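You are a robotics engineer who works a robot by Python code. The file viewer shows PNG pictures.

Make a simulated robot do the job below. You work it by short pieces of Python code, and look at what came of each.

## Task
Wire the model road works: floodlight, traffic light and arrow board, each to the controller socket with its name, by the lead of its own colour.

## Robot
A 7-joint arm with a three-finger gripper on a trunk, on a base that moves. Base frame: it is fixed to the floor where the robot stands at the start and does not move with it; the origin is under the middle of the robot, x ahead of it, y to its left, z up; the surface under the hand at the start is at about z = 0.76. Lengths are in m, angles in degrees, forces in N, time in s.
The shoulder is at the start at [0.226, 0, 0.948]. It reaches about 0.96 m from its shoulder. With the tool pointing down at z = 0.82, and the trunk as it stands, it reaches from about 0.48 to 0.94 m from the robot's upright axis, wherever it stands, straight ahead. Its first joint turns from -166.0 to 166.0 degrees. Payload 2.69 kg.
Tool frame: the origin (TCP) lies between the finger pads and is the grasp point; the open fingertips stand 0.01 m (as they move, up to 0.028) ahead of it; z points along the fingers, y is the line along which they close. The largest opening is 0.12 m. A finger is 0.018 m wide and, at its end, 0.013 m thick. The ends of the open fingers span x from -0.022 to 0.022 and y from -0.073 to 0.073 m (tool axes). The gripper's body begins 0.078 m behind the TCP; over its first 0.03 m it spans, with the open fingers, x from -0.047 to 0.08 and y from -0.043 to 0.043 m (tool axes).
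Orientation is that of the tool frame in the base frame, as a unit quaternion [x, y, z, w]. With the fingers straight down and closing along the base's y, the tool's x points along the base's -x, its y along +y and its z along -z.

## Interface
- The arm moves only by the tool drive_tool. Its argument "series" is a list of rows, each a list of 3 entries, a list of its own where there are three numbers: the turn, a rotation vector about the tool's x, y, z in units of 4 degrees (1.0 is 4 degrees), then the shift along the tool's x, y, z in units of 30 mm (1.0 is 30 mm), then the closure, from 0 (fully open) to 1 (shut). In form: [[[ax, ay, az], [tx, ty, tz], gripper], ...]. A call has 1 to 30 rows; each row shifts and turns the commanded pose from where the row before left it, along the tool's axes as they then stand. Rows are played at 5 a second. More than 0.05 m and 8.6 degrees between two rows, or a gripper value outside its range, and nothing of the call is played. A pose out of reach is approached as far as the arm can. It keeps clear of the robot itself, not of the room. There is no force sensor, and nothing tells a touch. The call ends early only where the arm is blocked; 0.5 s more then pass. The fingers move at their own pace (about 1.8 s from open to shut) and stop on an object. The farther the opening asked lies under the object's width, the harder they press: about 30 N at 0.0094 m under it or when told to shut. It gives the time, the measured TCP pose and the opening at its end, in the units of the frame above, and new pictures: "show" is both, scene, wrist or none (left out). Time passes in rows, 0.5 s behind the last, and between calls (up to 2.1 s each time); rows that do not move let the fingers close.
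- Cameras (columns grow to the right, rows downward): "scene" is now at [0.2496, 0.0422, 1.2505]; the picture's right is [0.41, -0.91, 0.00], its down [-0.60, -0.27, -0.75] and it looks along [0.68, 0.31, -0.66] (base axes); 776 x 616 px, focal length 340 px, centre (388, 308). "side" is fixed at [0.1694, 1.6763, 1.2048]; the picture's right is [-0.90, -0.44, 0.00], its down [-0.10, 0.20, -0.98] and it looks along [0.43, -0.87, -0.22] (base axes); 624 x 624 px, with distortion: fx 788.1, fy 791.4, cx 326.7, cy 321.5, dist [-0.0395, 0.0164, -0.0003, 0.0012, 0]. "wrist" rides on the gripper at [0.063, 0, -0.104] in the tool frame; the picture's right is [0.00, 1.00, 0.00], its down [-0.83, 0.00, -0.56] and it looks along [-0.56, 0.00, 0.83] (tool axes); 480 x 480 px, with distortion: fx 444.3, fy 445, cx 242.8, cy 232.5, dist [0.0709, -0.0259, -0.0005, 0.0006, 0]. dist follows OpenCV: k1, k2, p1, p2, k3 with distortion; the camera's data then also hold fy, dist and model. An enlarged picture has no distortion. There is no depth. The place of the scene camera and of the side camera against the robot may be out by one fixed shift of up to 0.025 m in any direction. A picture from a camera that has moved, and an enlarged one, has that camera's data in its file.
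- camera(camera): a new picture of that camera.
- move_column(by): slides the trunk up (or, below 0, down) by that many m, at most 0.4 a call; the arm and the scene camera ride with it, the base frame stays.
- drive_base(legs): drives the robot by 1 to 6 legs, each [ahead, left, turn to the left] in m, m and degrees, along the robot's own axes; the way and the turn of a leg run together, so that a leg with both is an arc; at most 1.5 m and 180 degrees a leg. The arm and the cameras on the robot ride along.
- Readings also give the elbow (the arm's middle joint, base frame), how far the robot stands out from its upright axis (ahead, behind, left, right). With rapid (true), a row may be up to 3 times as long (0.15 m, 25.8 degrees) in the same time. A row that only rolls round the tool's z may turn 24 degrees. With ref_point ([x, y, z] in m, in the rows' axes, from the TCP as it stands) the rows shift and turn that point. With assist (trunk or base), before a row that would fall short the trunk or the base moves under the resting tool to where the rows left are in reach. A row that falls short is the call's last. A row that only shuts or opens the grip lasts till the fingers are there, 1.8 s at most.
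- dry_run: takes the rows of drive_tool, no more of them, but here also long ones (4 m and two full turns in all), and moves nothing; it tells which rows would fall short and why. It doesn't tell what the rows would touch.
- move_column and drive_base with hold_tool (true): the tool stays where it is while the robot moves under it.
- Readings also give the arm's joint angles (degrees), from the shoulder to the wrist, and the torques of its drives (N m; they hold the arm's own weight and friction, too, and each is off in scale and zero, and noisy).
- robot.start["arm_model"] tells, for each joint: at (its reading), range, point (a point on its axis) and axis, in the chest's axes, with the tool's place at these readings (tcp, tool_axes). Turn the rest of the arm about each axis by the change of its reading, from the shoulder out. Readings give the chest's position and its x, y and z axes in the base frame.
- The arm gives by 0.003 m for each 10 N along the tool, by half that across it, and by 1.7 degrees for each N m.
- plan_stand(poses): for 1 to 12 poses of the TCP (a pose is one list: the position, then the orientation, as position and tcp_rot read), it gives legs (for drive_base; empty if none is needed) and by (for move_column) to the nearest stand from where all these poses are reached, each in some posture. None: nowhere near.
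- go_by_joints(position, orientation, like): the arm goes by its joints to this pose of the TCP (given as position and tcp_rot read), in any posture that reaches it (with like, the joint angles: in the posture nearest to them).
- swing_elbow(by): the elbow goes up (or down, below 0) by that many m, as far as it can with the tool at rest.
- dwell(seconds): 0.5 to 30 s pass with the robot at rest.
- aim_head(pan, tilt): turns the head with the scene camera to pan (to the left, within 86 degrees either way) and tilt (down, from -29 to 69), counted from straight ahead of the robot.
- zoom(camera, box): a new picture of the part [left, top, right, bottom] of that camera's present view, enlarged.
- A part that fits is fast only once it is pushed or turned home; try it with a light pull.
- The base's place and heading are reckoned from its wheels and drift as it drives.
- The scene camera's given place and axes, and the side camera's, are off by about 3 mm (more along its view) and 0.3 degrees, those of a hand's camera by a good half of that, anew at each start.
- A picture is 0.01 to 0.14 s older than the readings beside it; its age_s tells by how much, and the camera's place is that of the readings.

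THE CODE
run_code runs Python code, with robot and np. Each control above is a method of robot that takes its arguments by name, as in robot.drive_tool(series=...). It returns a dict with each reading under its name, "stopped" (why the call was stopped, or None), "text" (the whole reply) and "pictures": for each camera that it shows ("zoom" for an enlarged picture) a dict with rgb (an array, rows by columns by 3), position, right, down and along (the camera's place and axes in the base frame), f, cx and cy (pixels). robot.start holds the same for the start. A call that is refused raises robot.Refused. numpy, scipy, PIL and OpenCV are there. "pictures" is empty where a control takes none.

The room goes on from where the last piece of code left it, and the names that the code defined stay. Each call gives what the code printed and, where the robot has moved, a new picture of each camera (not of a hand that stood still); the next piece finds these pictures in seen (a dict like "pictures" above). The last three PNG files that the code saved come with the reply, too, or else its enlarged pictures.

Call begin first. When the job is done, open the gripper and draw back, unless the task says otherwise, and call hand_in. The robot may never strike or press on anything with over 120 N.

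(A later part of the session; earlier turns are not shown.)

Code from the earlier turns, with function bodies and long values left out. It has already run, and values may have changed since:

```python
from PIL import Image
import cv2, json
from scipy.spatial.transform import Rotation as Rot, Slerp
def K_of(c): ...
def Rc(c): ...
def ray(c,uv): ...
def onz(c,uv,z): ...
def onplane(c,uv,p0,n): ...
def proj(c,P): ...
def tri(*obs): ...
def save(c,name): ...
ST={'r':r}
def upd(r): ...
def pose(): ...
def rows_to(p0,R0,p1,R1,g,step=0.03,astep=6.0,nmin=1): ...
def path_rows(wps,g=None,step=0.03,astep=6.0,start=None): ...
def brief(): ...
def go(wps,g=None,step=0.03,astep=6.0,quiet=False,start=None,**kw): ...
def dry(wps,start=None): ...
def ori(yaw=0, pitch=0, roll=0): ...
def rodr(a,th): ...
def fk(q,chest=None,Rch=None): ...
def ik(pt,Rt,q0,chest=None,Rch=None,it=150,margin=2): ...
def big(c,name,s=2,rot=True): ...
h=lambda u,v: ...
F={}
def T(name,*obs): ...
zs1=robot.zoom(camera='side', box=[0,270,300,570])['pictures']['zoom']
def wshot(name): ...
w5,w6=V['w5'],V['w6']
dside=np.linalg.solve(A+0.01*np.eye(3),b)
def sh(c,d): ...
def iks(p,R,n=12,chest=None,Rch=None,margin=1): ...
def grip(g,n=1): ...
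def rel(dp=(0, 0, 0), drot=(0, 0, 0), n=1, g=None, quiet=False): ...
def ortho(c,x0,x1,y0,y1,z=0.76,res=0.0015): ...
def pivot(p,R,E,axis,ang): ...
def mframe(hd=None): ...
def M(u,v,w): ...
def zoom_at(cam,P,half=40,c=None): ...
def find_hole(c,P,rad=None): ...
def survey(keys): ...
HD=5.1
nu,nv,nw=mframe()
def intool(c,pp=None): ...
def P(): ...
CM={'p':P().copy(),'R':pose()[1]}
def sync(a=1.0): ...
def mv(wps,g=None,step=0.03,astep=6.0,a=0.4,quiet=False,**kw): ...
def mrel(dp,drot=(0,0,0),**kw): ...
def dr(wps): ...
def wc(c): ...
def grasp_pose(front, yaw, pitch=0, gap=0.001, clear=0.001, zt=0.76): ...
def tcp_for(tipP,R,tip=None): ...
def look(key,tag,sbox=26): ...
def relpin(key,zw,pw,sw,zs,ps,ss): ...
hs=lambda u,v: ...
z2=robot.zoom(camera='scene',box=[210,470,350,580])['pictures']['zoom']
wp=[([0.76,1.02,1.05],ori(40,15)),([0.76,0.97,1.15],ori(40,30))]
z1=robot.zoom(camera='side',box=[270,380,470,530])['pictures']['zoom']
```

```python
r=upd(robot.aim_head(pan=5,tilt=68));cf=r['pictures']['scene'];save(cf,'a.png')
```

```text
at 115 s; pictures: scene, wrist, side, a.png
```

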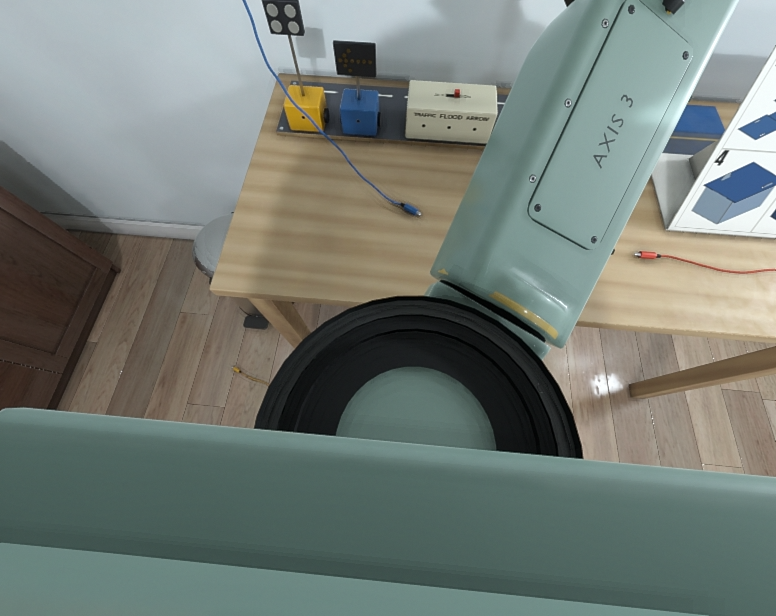

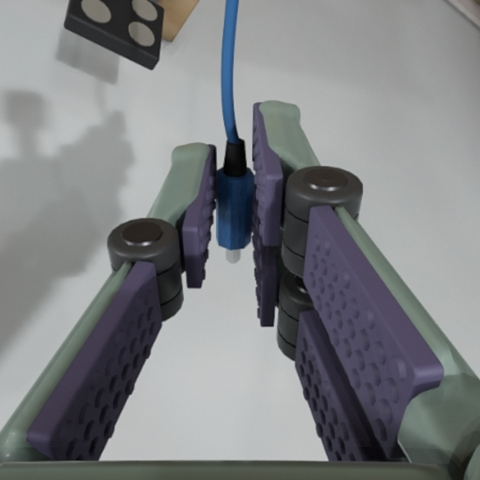

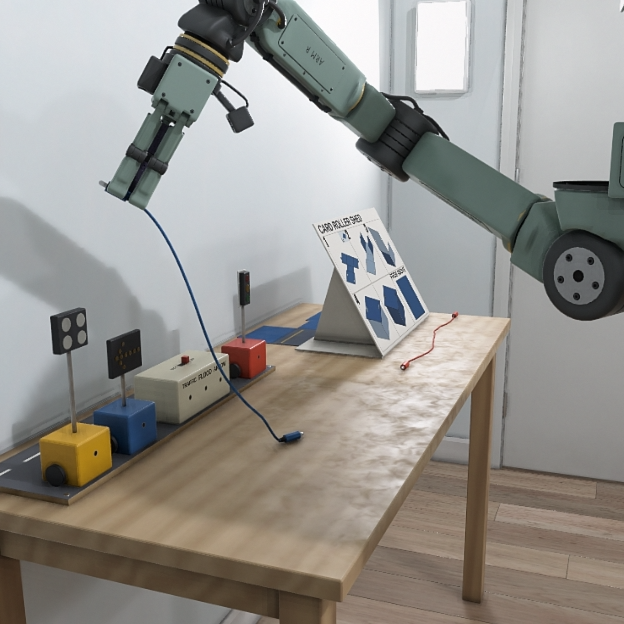

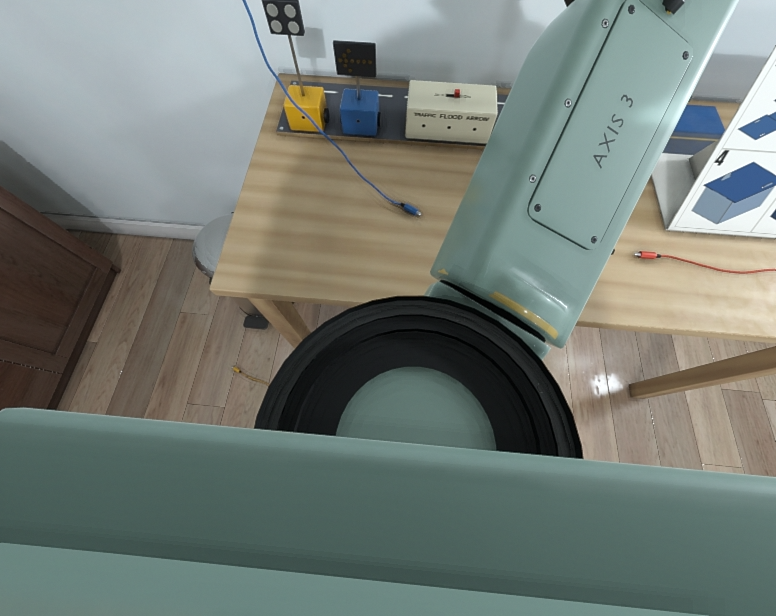

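```python
print('yellow plug',onz(cf,(237,370),0.006),onz(cf,(266,384),0.003))
print('blue plug',onz(cf,(411,210),0.766))
z=robot.zoom(camera='scene',box=[190,320,310,420])['pictures']['zoom'];save(z,'a.png')
def blue_blob(c,lo=(95,120,60),hi=(115,255,255)):
    hsv=cv2.cvtColor(c['rgb'],cv2.COLOR_RGB2HSV);return cv2.inRange(hsv,lo,hi)
ims=[]
for i in range(3):
    c=robot.zoom(camera='side',box=[220,380,340,500])['pictures']['zoom'];ims.append(c['rgb'])
    upd(robot.dwell(seconds=2));print(ST['r']['time_s'])
Image.fromarray(np.hstack(ims)).save('b.png')
```

```text
yellow plug [0.4389 1.3008 0.006 ] [0.4091 1.1763 0.003 ]
blue plug [0.7011 0.7187 0.766 ]
116.8
118.8
120.8
at 121 s; pictures: scene, wrist, side, a.png, b.png
```

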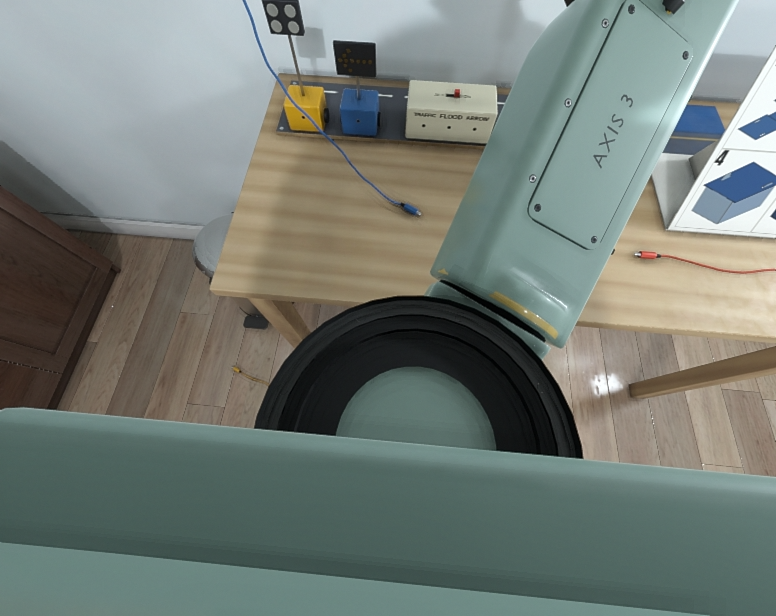

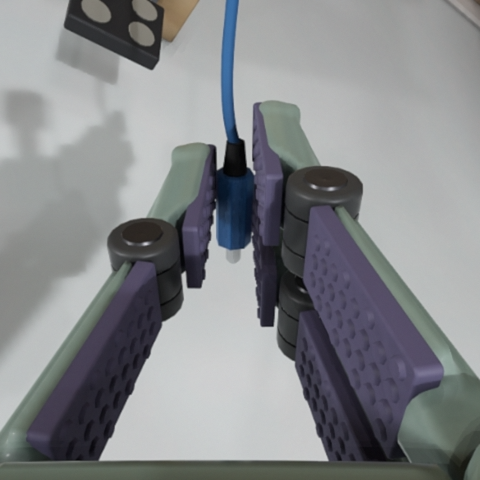

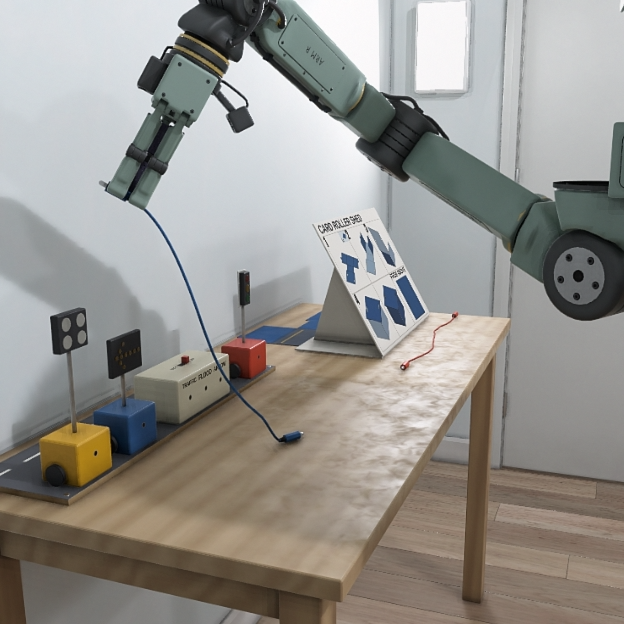

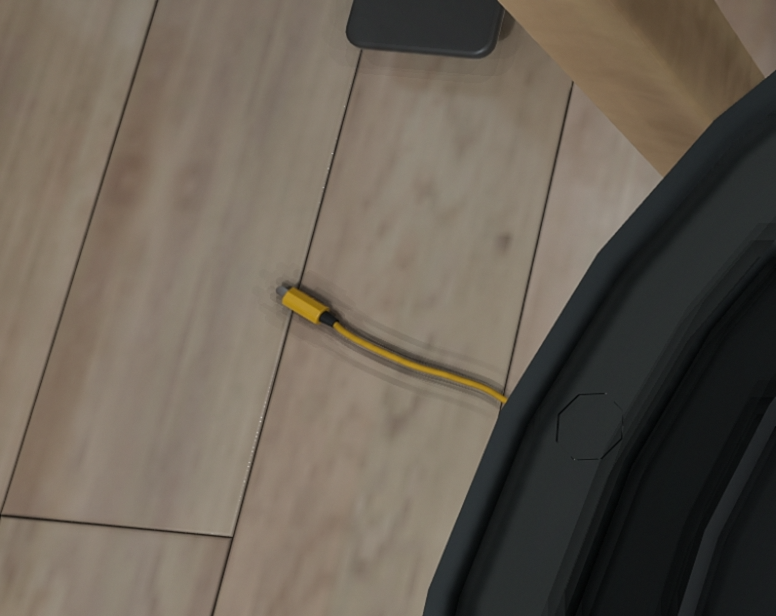

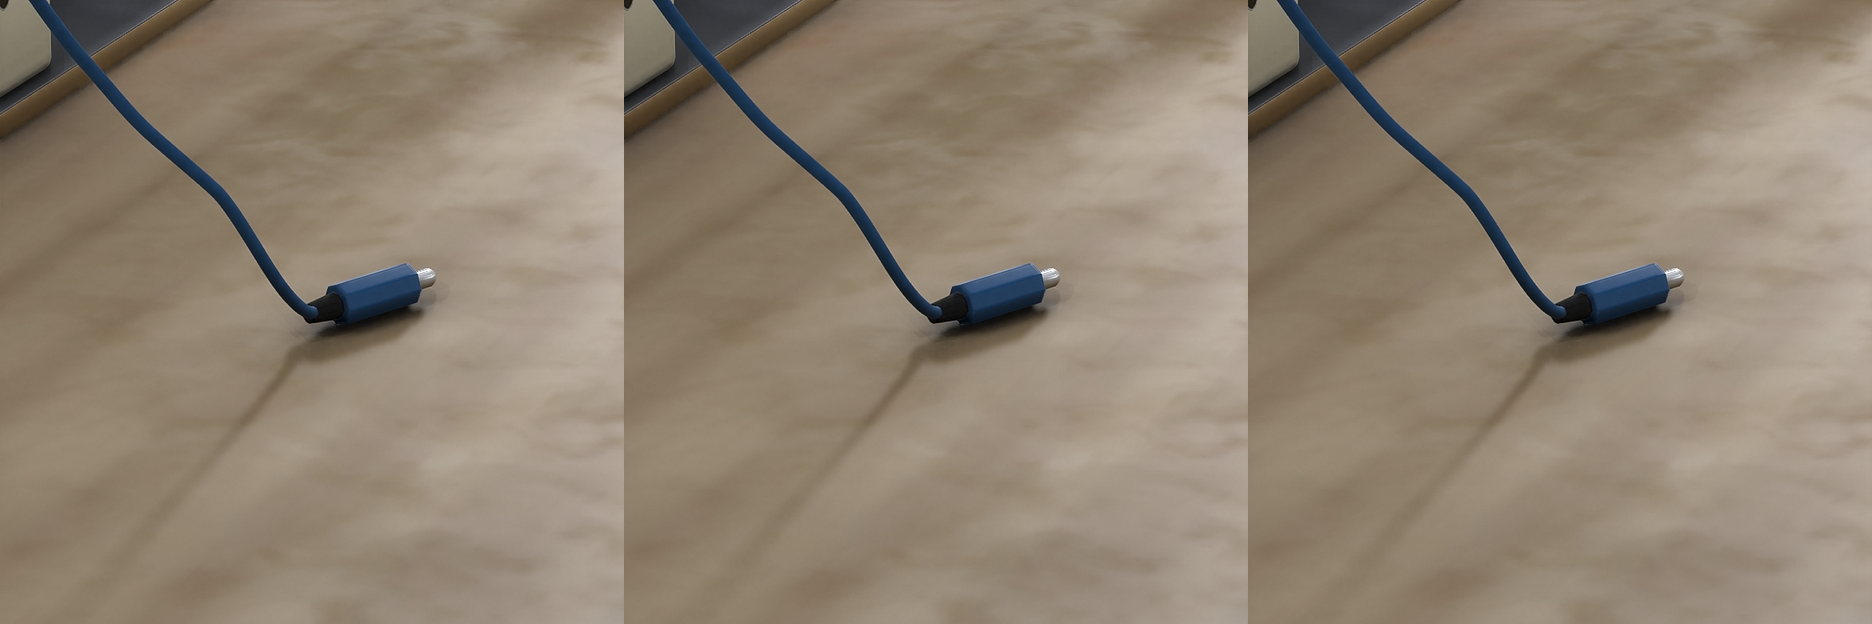

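```python
upd(robot.aim_head(pan=0,tilt=42))
wp=[([0.74,0.88,1.24],ori(35,50)),([0.74,0.76,1.31],ori(25,62)),([0.73,0.47,1.31],ori(15,62))]
if dr(wp): mv(wp,step=0.015,astep=4)
upd(robot.dwell(seconds=2))
```

```text
every row is in reach
err mm [ 1.4 -0.1 -0.3] deg [-0.12 -0.04 -0.07] p [0.7314 0.4699 1.3097] w 0.0126 J [78, 94, -22, 98, -90, 96, -168] T [0.34, 19.91, 4.1, -0.47, -0.42, -1.66, -0.1]
at 134 s; pictures: scene, wrist, side
```

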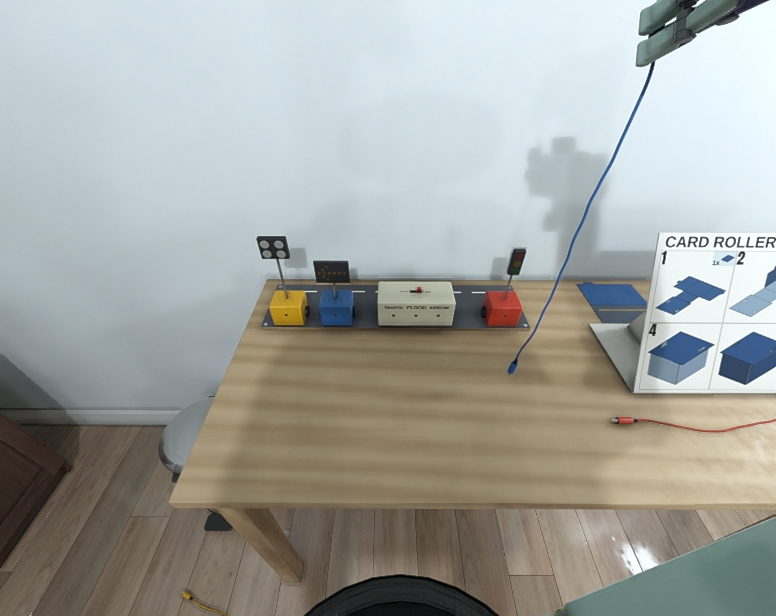

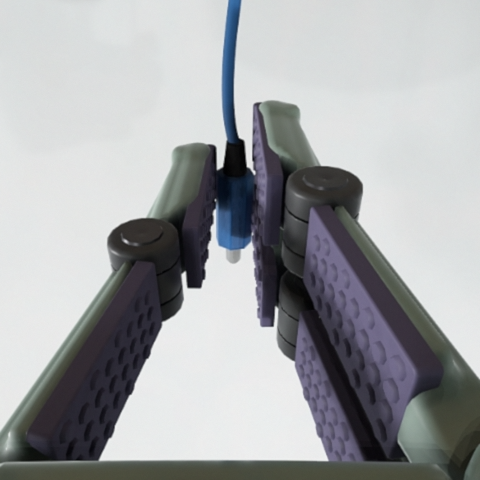

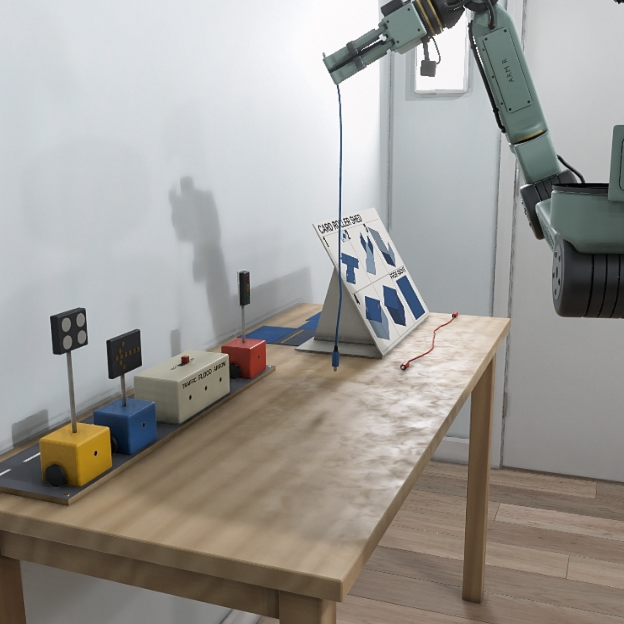

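```python
B0=F['blue']+[-0.0045,-0.001,0.001]
wp=[([0.72,0.44,1.285],ori(15,62)),([0.72,0.52,1.24],ori(20,56)),([0.73,0.62,1.19],ori(25,48)),([0.74,0.72,1.11],ori(30,35)),([0.76,0.80,1.00],ori(30,20)),([0.775,0.845,0.90],ori(25,8))]
Rin=ori(HD,2.5)
TIP=np.array([-0.0325,-0.0025,0.0215])
wp.append((tcp_for(B0+M(-0.04,0,0.0),Rin),Rin))
if dr(wp): mv(wp,step=0.018,astep=4)
```

```text
every row is in reach
err mm [-1.7 -0.7 -1.3] deg [ 0.12 -0.13  0.4 ] p [0.786  0.8529 0.8234] w 0.0126 J [36, 87, -85, 100, -94, 95, -116] T [0.54, 19.94, 9.31, 0.9, -0.19, -0.12, -0.19]
at 146 s; pictures: scene, wrist, side
```

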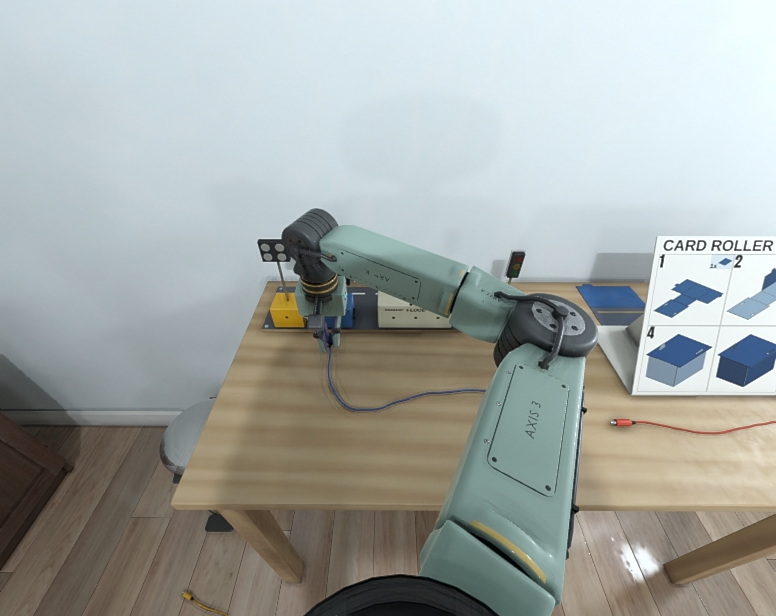

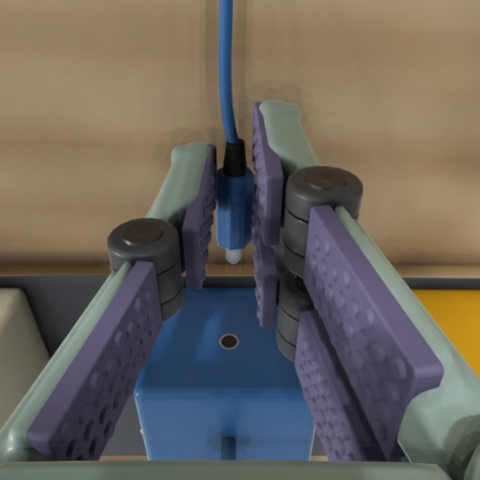

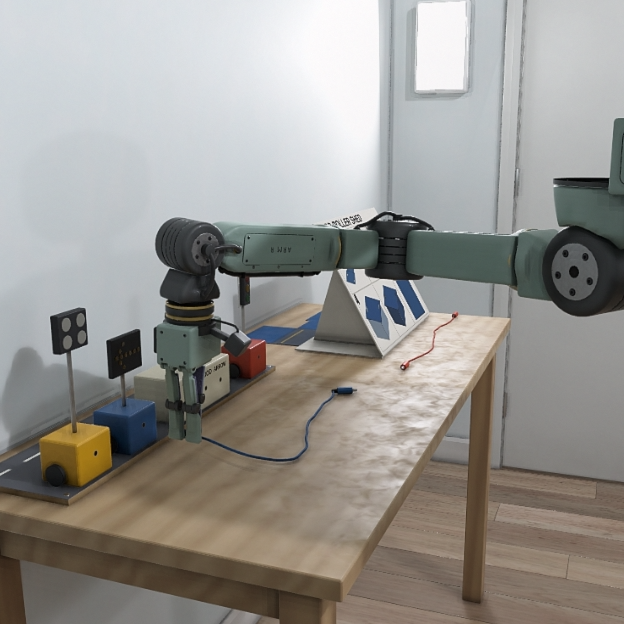

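```python
def refix(key,guess,zs=0.805):
    c=wc(robot.camera(camera='wrist')['pictures']['wrist'])
    z=wc(zoom_at('wrist',guess,40,c));uv=find_hole(z,guess,rad=3.0)
    p=onz(z,uv,zs);print(key,uv,p,'shift',(p-guess)*1000);F[key]=p;return p
refix('blue',B0)
TIP=np.array([-0.0325,-0.0012,0.0205])
mv([(tcp_for(F['blue']+M(-0.009,0,0),Rin),Rin)],step=0.008)
zw,zs=look('blue','i3')
z=zoom_at('side',F['blue']+M(0,0,0.08)-dside,75);save(z,'c.png')
```

```text
blue (np.float64(257.7517463729178), np.float64(273.29464445638547)) [0.8635 0.8586 0.805 ] shift [2.441  1.0201 0.3957]
err mm [-0.1 -0.4  0.2] deg [ 0.12 -0.02 -0.05] p [0.8211 0.8556 0.8243] w 0.0126 J [33, 88, -85, 92, -94, 94, -121] T [0.14, 21.06, 9.37, 0.47, -0.14, -0.11, -0.12]
at 148 s; pictures: scene, wrist, side, a.png, b.png, c.png
```

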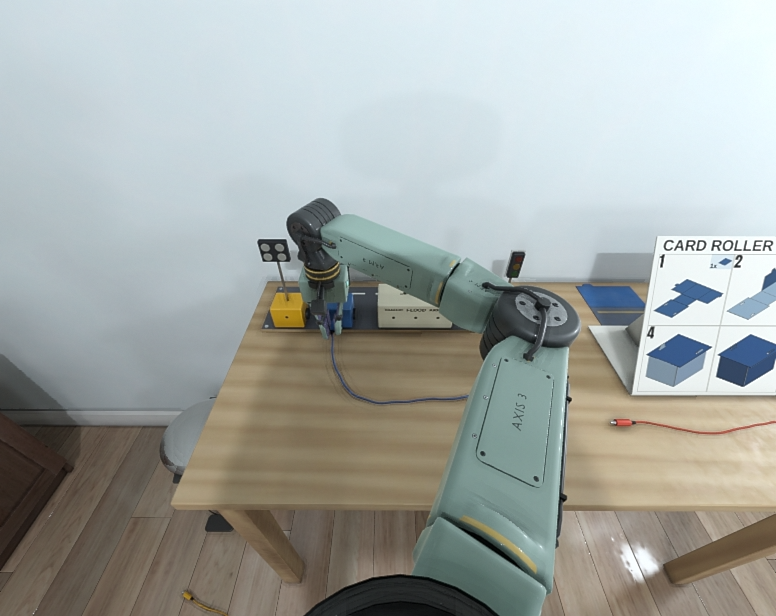

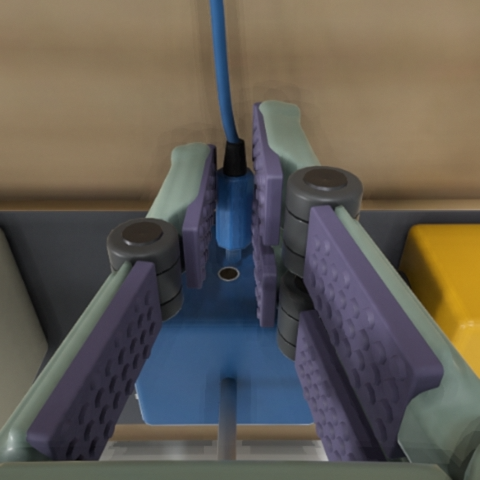

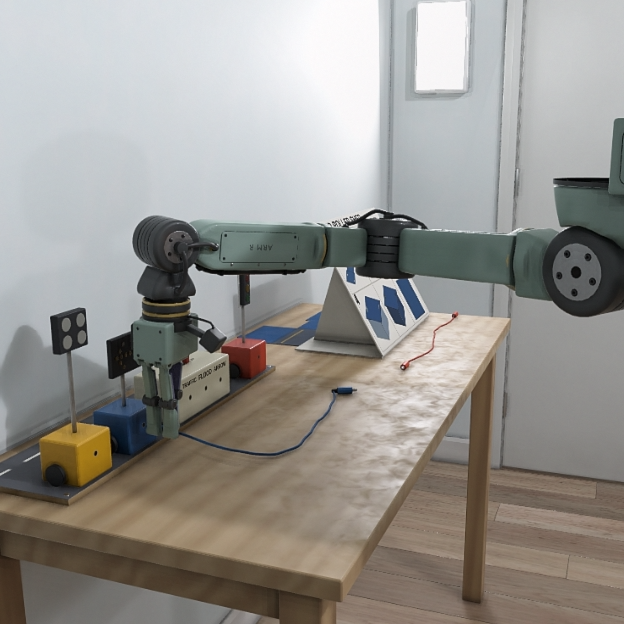

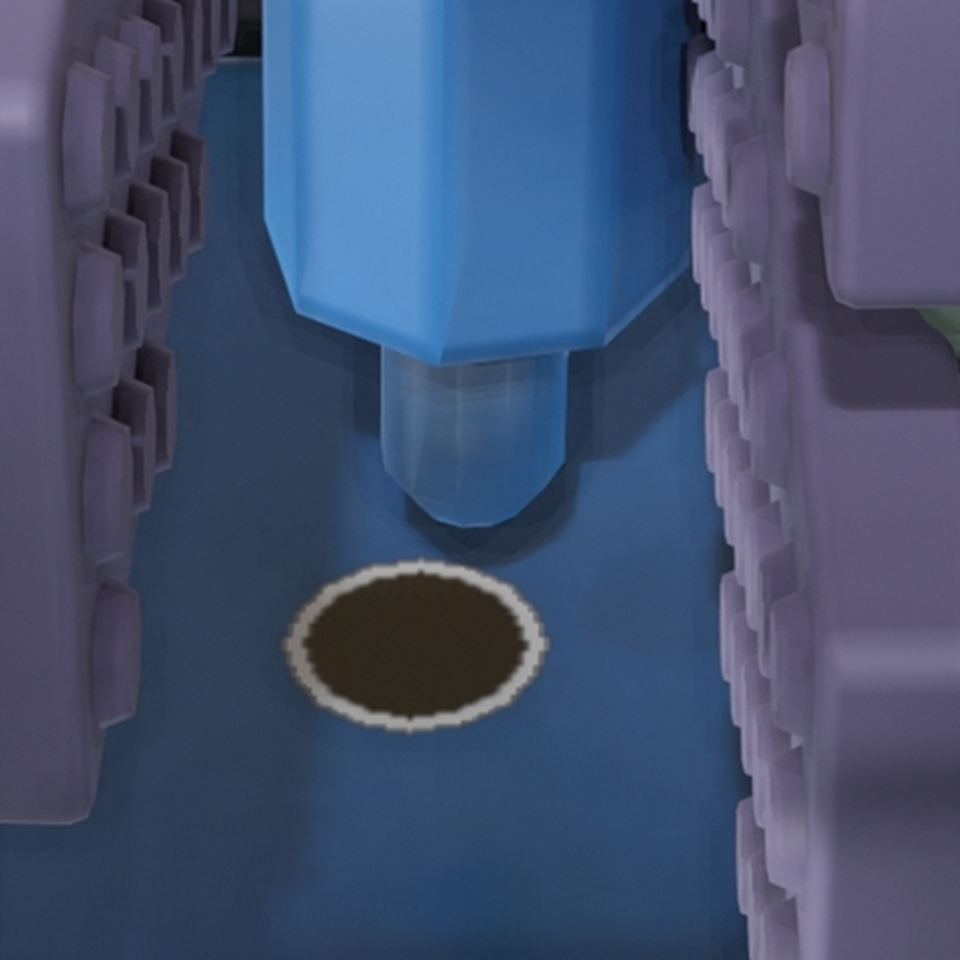

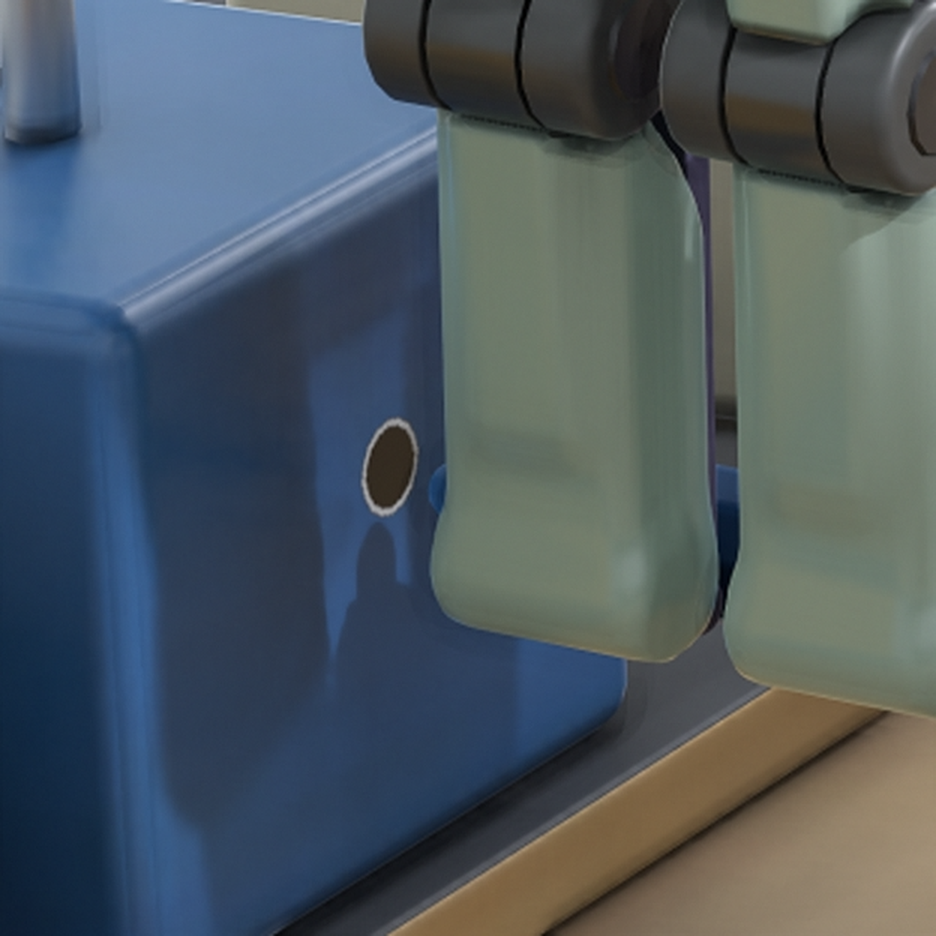

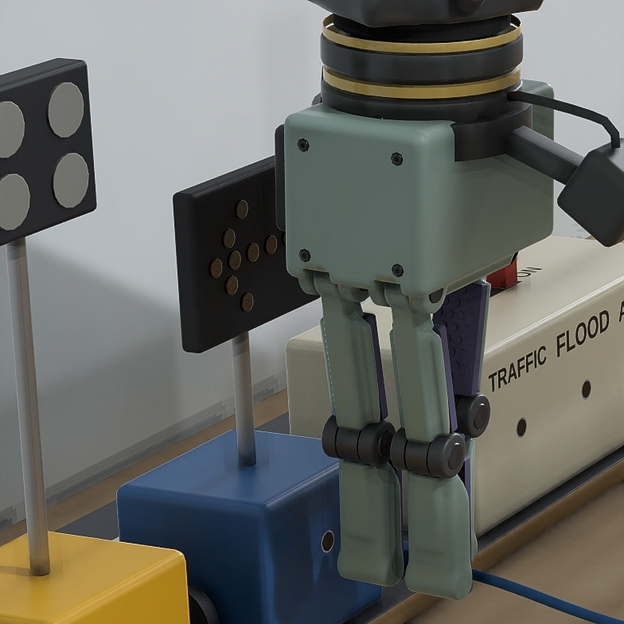

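```python
d=relpin('blue',zw,h(475,435),h(416,645),zs,hs(461,491),hs(390,467))
print(CM['R'].inv().apply(F['blue']+M(*d)-CM['p']))
# arrow board face position from w6 + side
sdc=sh(zs1,dside)
for nm,a,b in [('arrow top front L',h(499,519),(233,150)),('arrow top front R',h(311,508),(294,126))]:
    p,e=tri((wc(w6),a),(sdc,b));q=p-np.array([0.8655,0.8586+0.0022,0.8036]);print(nm,q@nu,q@nv,q[2],e)
for nm,a,b in [('flood top front L',h(831,625),(119,98)),('flood top front R',h(635,613),(182,83))]:
    p,e=tri((wc(w6),a),(sdc,b));q=p-np.array([0.8655,0.8586+0.0022,0.8036]);print(nm,q@nu,q@nv,q[2],e)
```

```text
pin centre rel. socket u,v,w mm [-7.9118  1.8941 -0.3383] res [0.09 0.09]
[-0.0336  0.0009  0.021 ]
arrow top front L 0.01948673894289759 0.03467379396322584 0.12799675001389 [0.002093211783259316, 0.002093211783259529]
arrow top front R 0.020405089803049073 -0.03437172847778504 0.1282892001587871 [0.0022932505208229453, 0.002293250520823192]
flood top front L 0.018036214085031088 0.13633744300120998 0.18293542501767468 [0.00032096111354474786, 0.00032096111354506976]
flood top front R 0.018667838719732863 0.0813682471328394 0.18183995429642197 [0.0022204923857932993, 0.002220492385793086]
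at 148 s; pictures: none, as the robot has not moved
```

```python
PINC=np.array([-0.0325,0,0.021])
def about(pt_tool,drot,dp=(0,0,0)):
    c=CM['p']+CM['R'].apply(pt_tool);R=Rot.from_rotvec(np.radians(drot))*CM['R']
    return (c+np.array(dp)-R.apply(pt_tool),R)
mv([about(PINC,-nv*1.0,M(0.003,-0.0018,0.0003))],step=0.002,a=0)
zw,zs=look('blue','i4')
```

```text
err mm [-0.5  0.2 -1.1] deg [-0.43 -0.06 -0.05] p [0.8235 0.8545 0.8228] w 0.0126 J [33, 88, -85, 92, -95, 94, -121] T [-0.29, 21.47, 9.05, 0.78, -0.21, 0.1, -0.1]
at 149 s; pictures: scene, wrist, side, a.png, b.png
```

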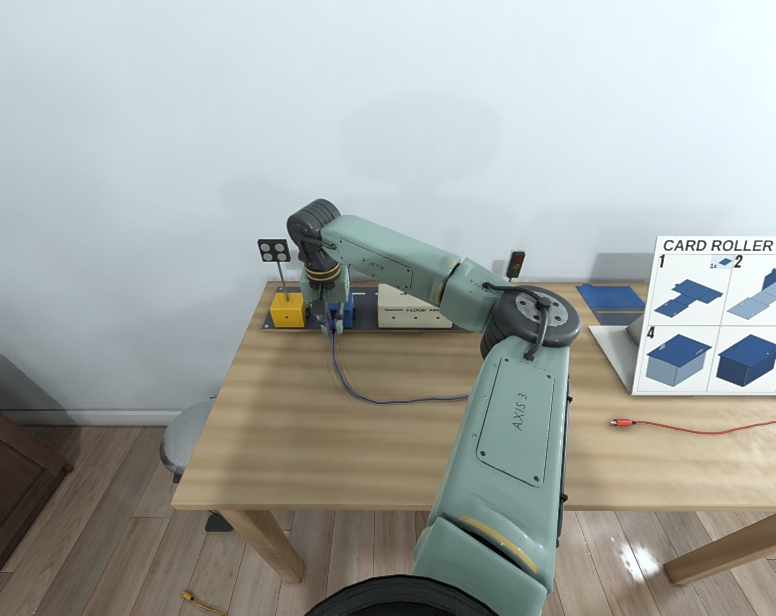

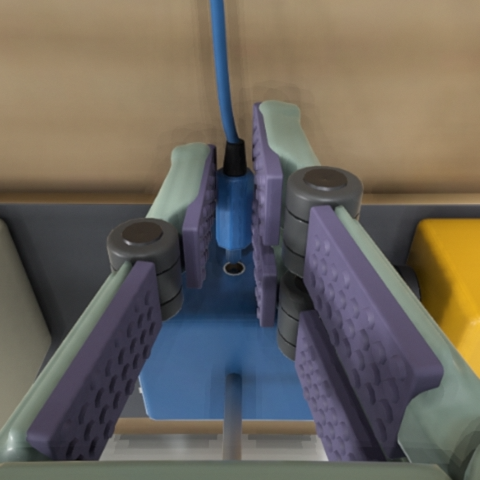

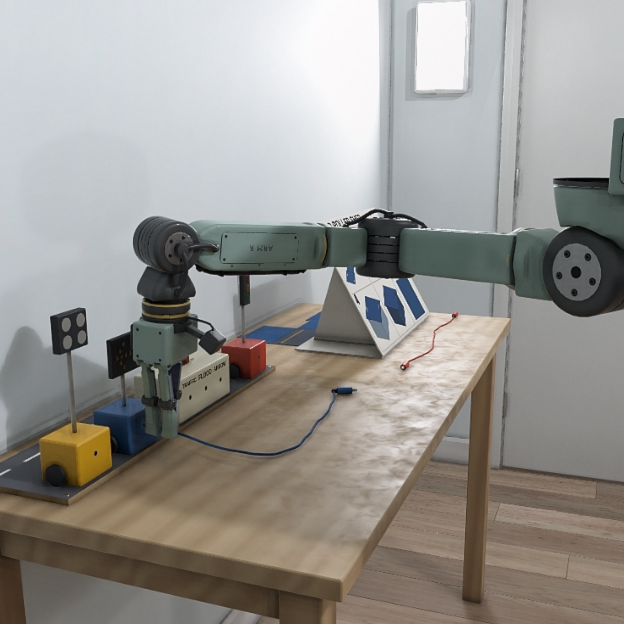

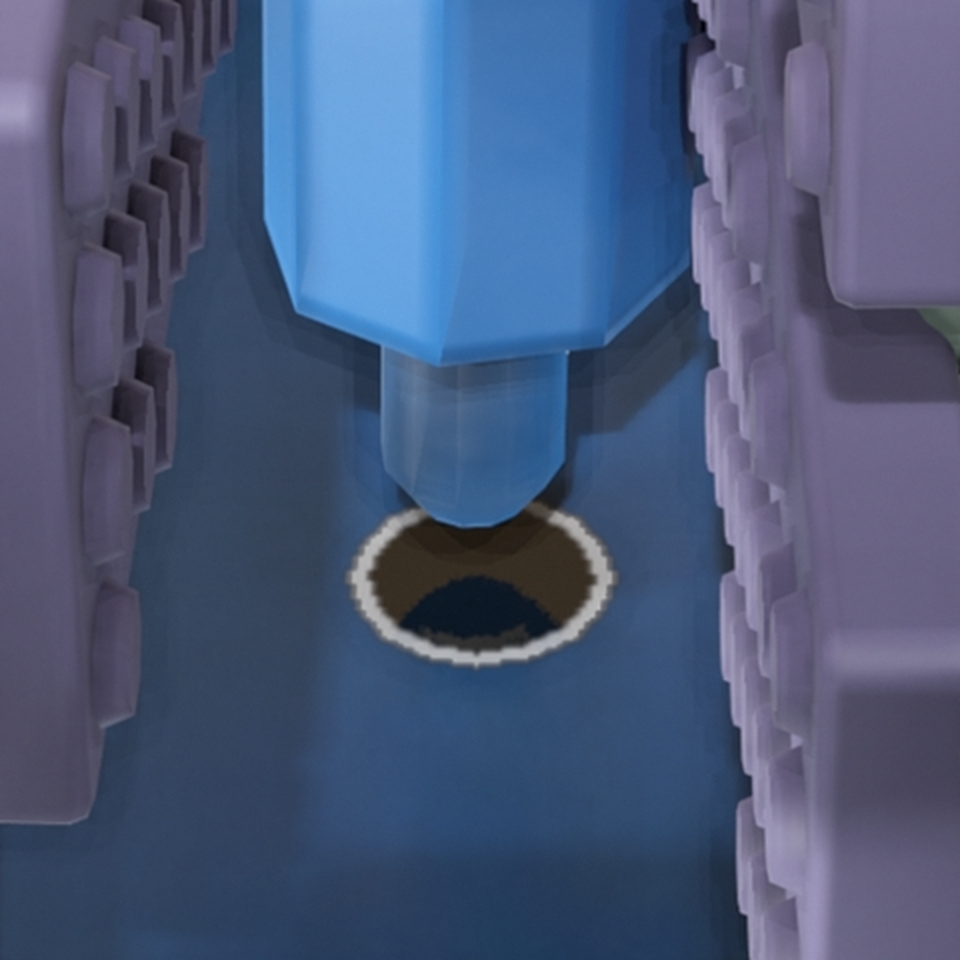

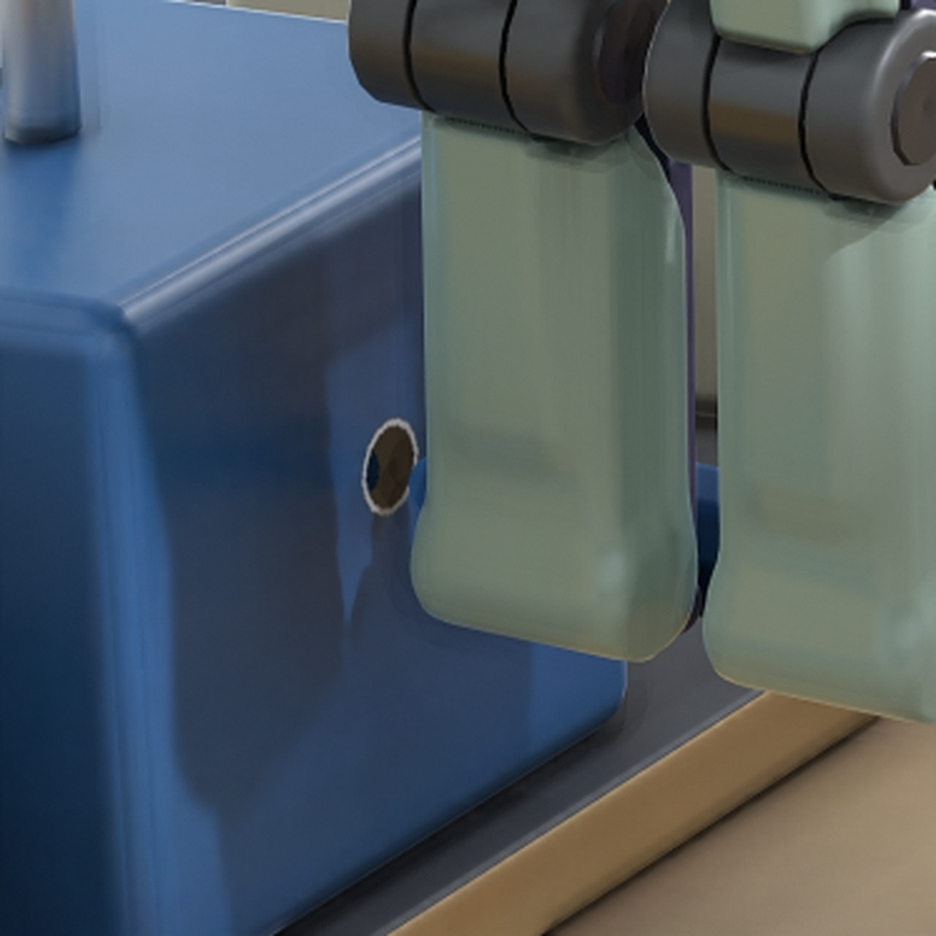

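```python
d=relpin('blue',zw,h(475,435),h(482,579),zs,hs(441,485),hs(390,467))
def force(T0):
    q=ST['r']['joint angles'];p,R,pts,axs=fk(q);pt=p+R@PINC
    J=np.cross(axs,pt-pts);dT=np.array(ST['r']['joint torques'])-T0
    w=1/np.array([0.6,0.6,0.4,0.4,0.12,0.12,0.06])
    f=np.linalg.lstsq(J*w[:,None],dT*w,rcond=None)[0]
    return np.array([f@nu,f@nv,f[2]])
def push(n,du=0.002,T0=None,fmax=22):
    for i in range(n):
        mrel(M(du,0,0),a=0,quiet=True)
        e=(P()-CM['p'])*1000;f=force(T0)
        print(i,'lag uvw',np.array([e@nu,e@nv,e[2]]).round(1),'F',f.round(1),'w',ST['r']['gripper_width'],'rot',np.degrees((pose()[1]*CM['R'].inv()).as_rotvec()).round(1))
        if abs(f[0])>fmax: break
mrel(M(0,-d[1],-d[2]),a=0)
T0=np.array(ST['r']['joint torques']);T0[5]=-0.1
push(4,0.002,T0)
zw,zs=look('blue','i5')
```

```text
pin centre rel. socket u,v,w mm [-4.6733 -0.1635 -1.008 ] res [0.12 0.12]
err mm [-0.5 -0.4  1.1] deg [-0.43  0.05 -0.16] p [0.8234 0.8541 0.826 ] w 0.0126 J [33, 88, -85, 92, -95, 94, -121] T [-0.2, 21.28, 9.31, 0.43, -0.06, 0.06, -0.23]
0 lag uvw [-0.4 -0.4 -0.7] F [ 0.4 -0.2 -0.2] w 0.0126 rot [-0.4  0.  -0. ]
1 lag uvw [ 0.2  0.2 -0.9] F [ 1.3 -0.9  0.5] w 0.0126 rot [-0.3  0.2 -0. ]
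2 lag uvw [-1. -0. -2.] F [ 3.  -0.6  0.3] w 0.0126 rot [-0.3  0.2 -0.2]
3 lag uvw [-2.1  0.4  0.1] F [4.8 0.2 1.6] w 0.0126 rot [-0.4  0.4 -0.2]
at 151 s; pictures: scene, wrist, side, a.png, b.png
```

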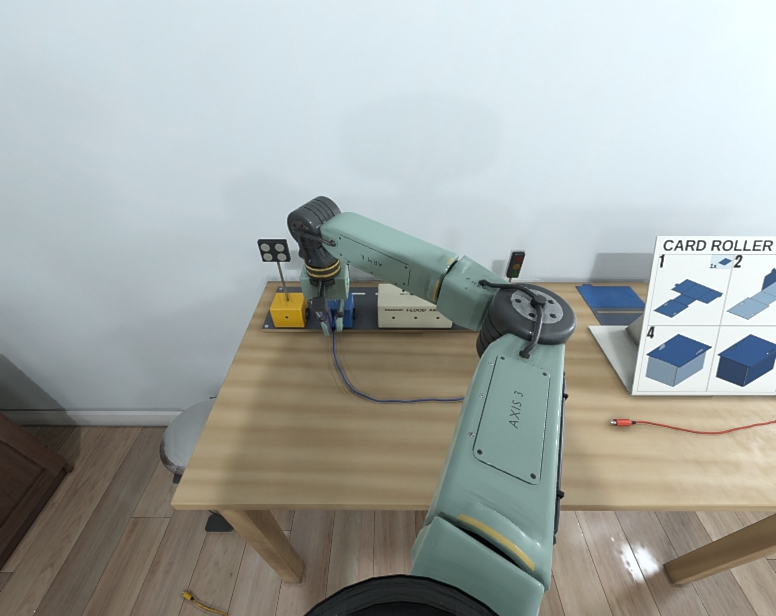

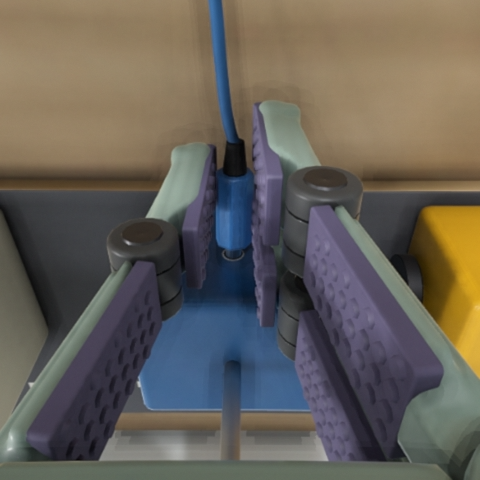

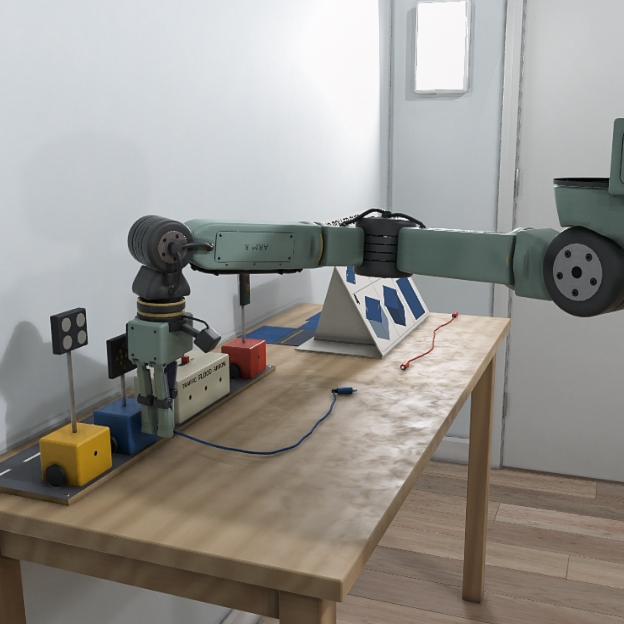

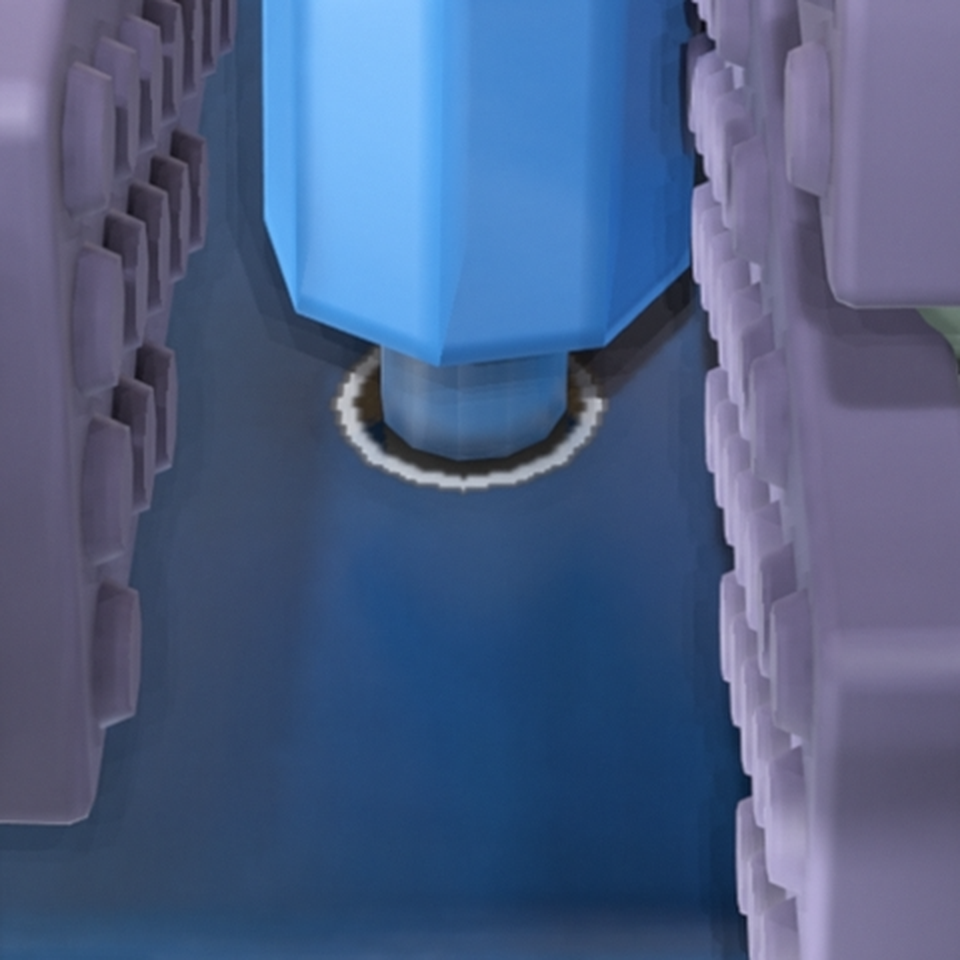

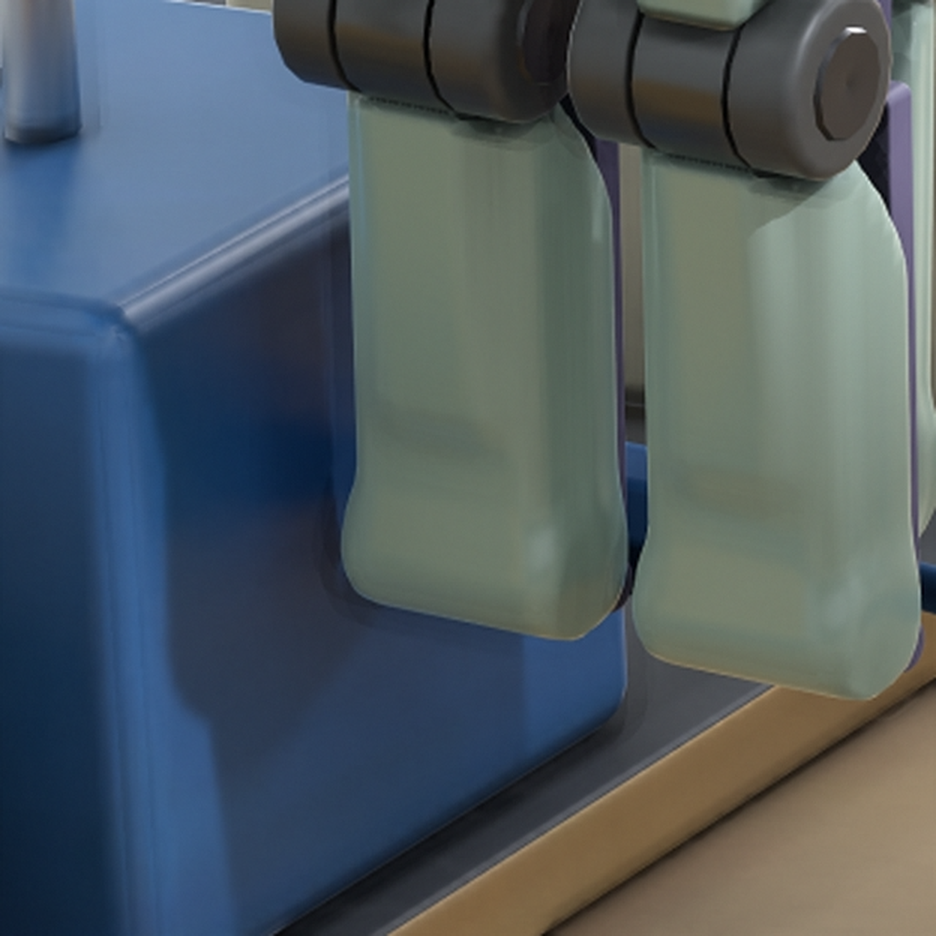

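```python
push(5,0.0017,T0,fmax=20)
zw,zs=look('blue','i6')
z=zoom_at('side',F['blue']+M(0,0,0.08)-dside,75);save(z,'c.png')
```

```text
0 lag uvw [-3.4  1.1 -0.8] F [6.2 0.7 2.1] w 0.0126 rot [-0.6  0.5 -0.2]
1 lag uvw [-3.5  0.3 -0.5] F [10.1  1.5 -0.6] w 0.0126 rot [-0.6  0.5 -0.2]
2 lag uvw [-2.3  0.9 -0.9] F [8.6 1.1 1.5] w 0.0126 rot [-0.7  0.6 -0.2]
3 lag uvw [-1.8  0.6 -0.2] F [ 8.8  1.2 -0.3] w 0.0126 rot [-0.5  0.5 -0. ]
4 lag uvw [-3.4  0.6 -0.2] F [11.3  1.4 -0.8] w 0.0126 rot [-0.5  0.7  0.1]
at 154 s; pictures: scene, wrist, side, a.png, b.png, c.png
```

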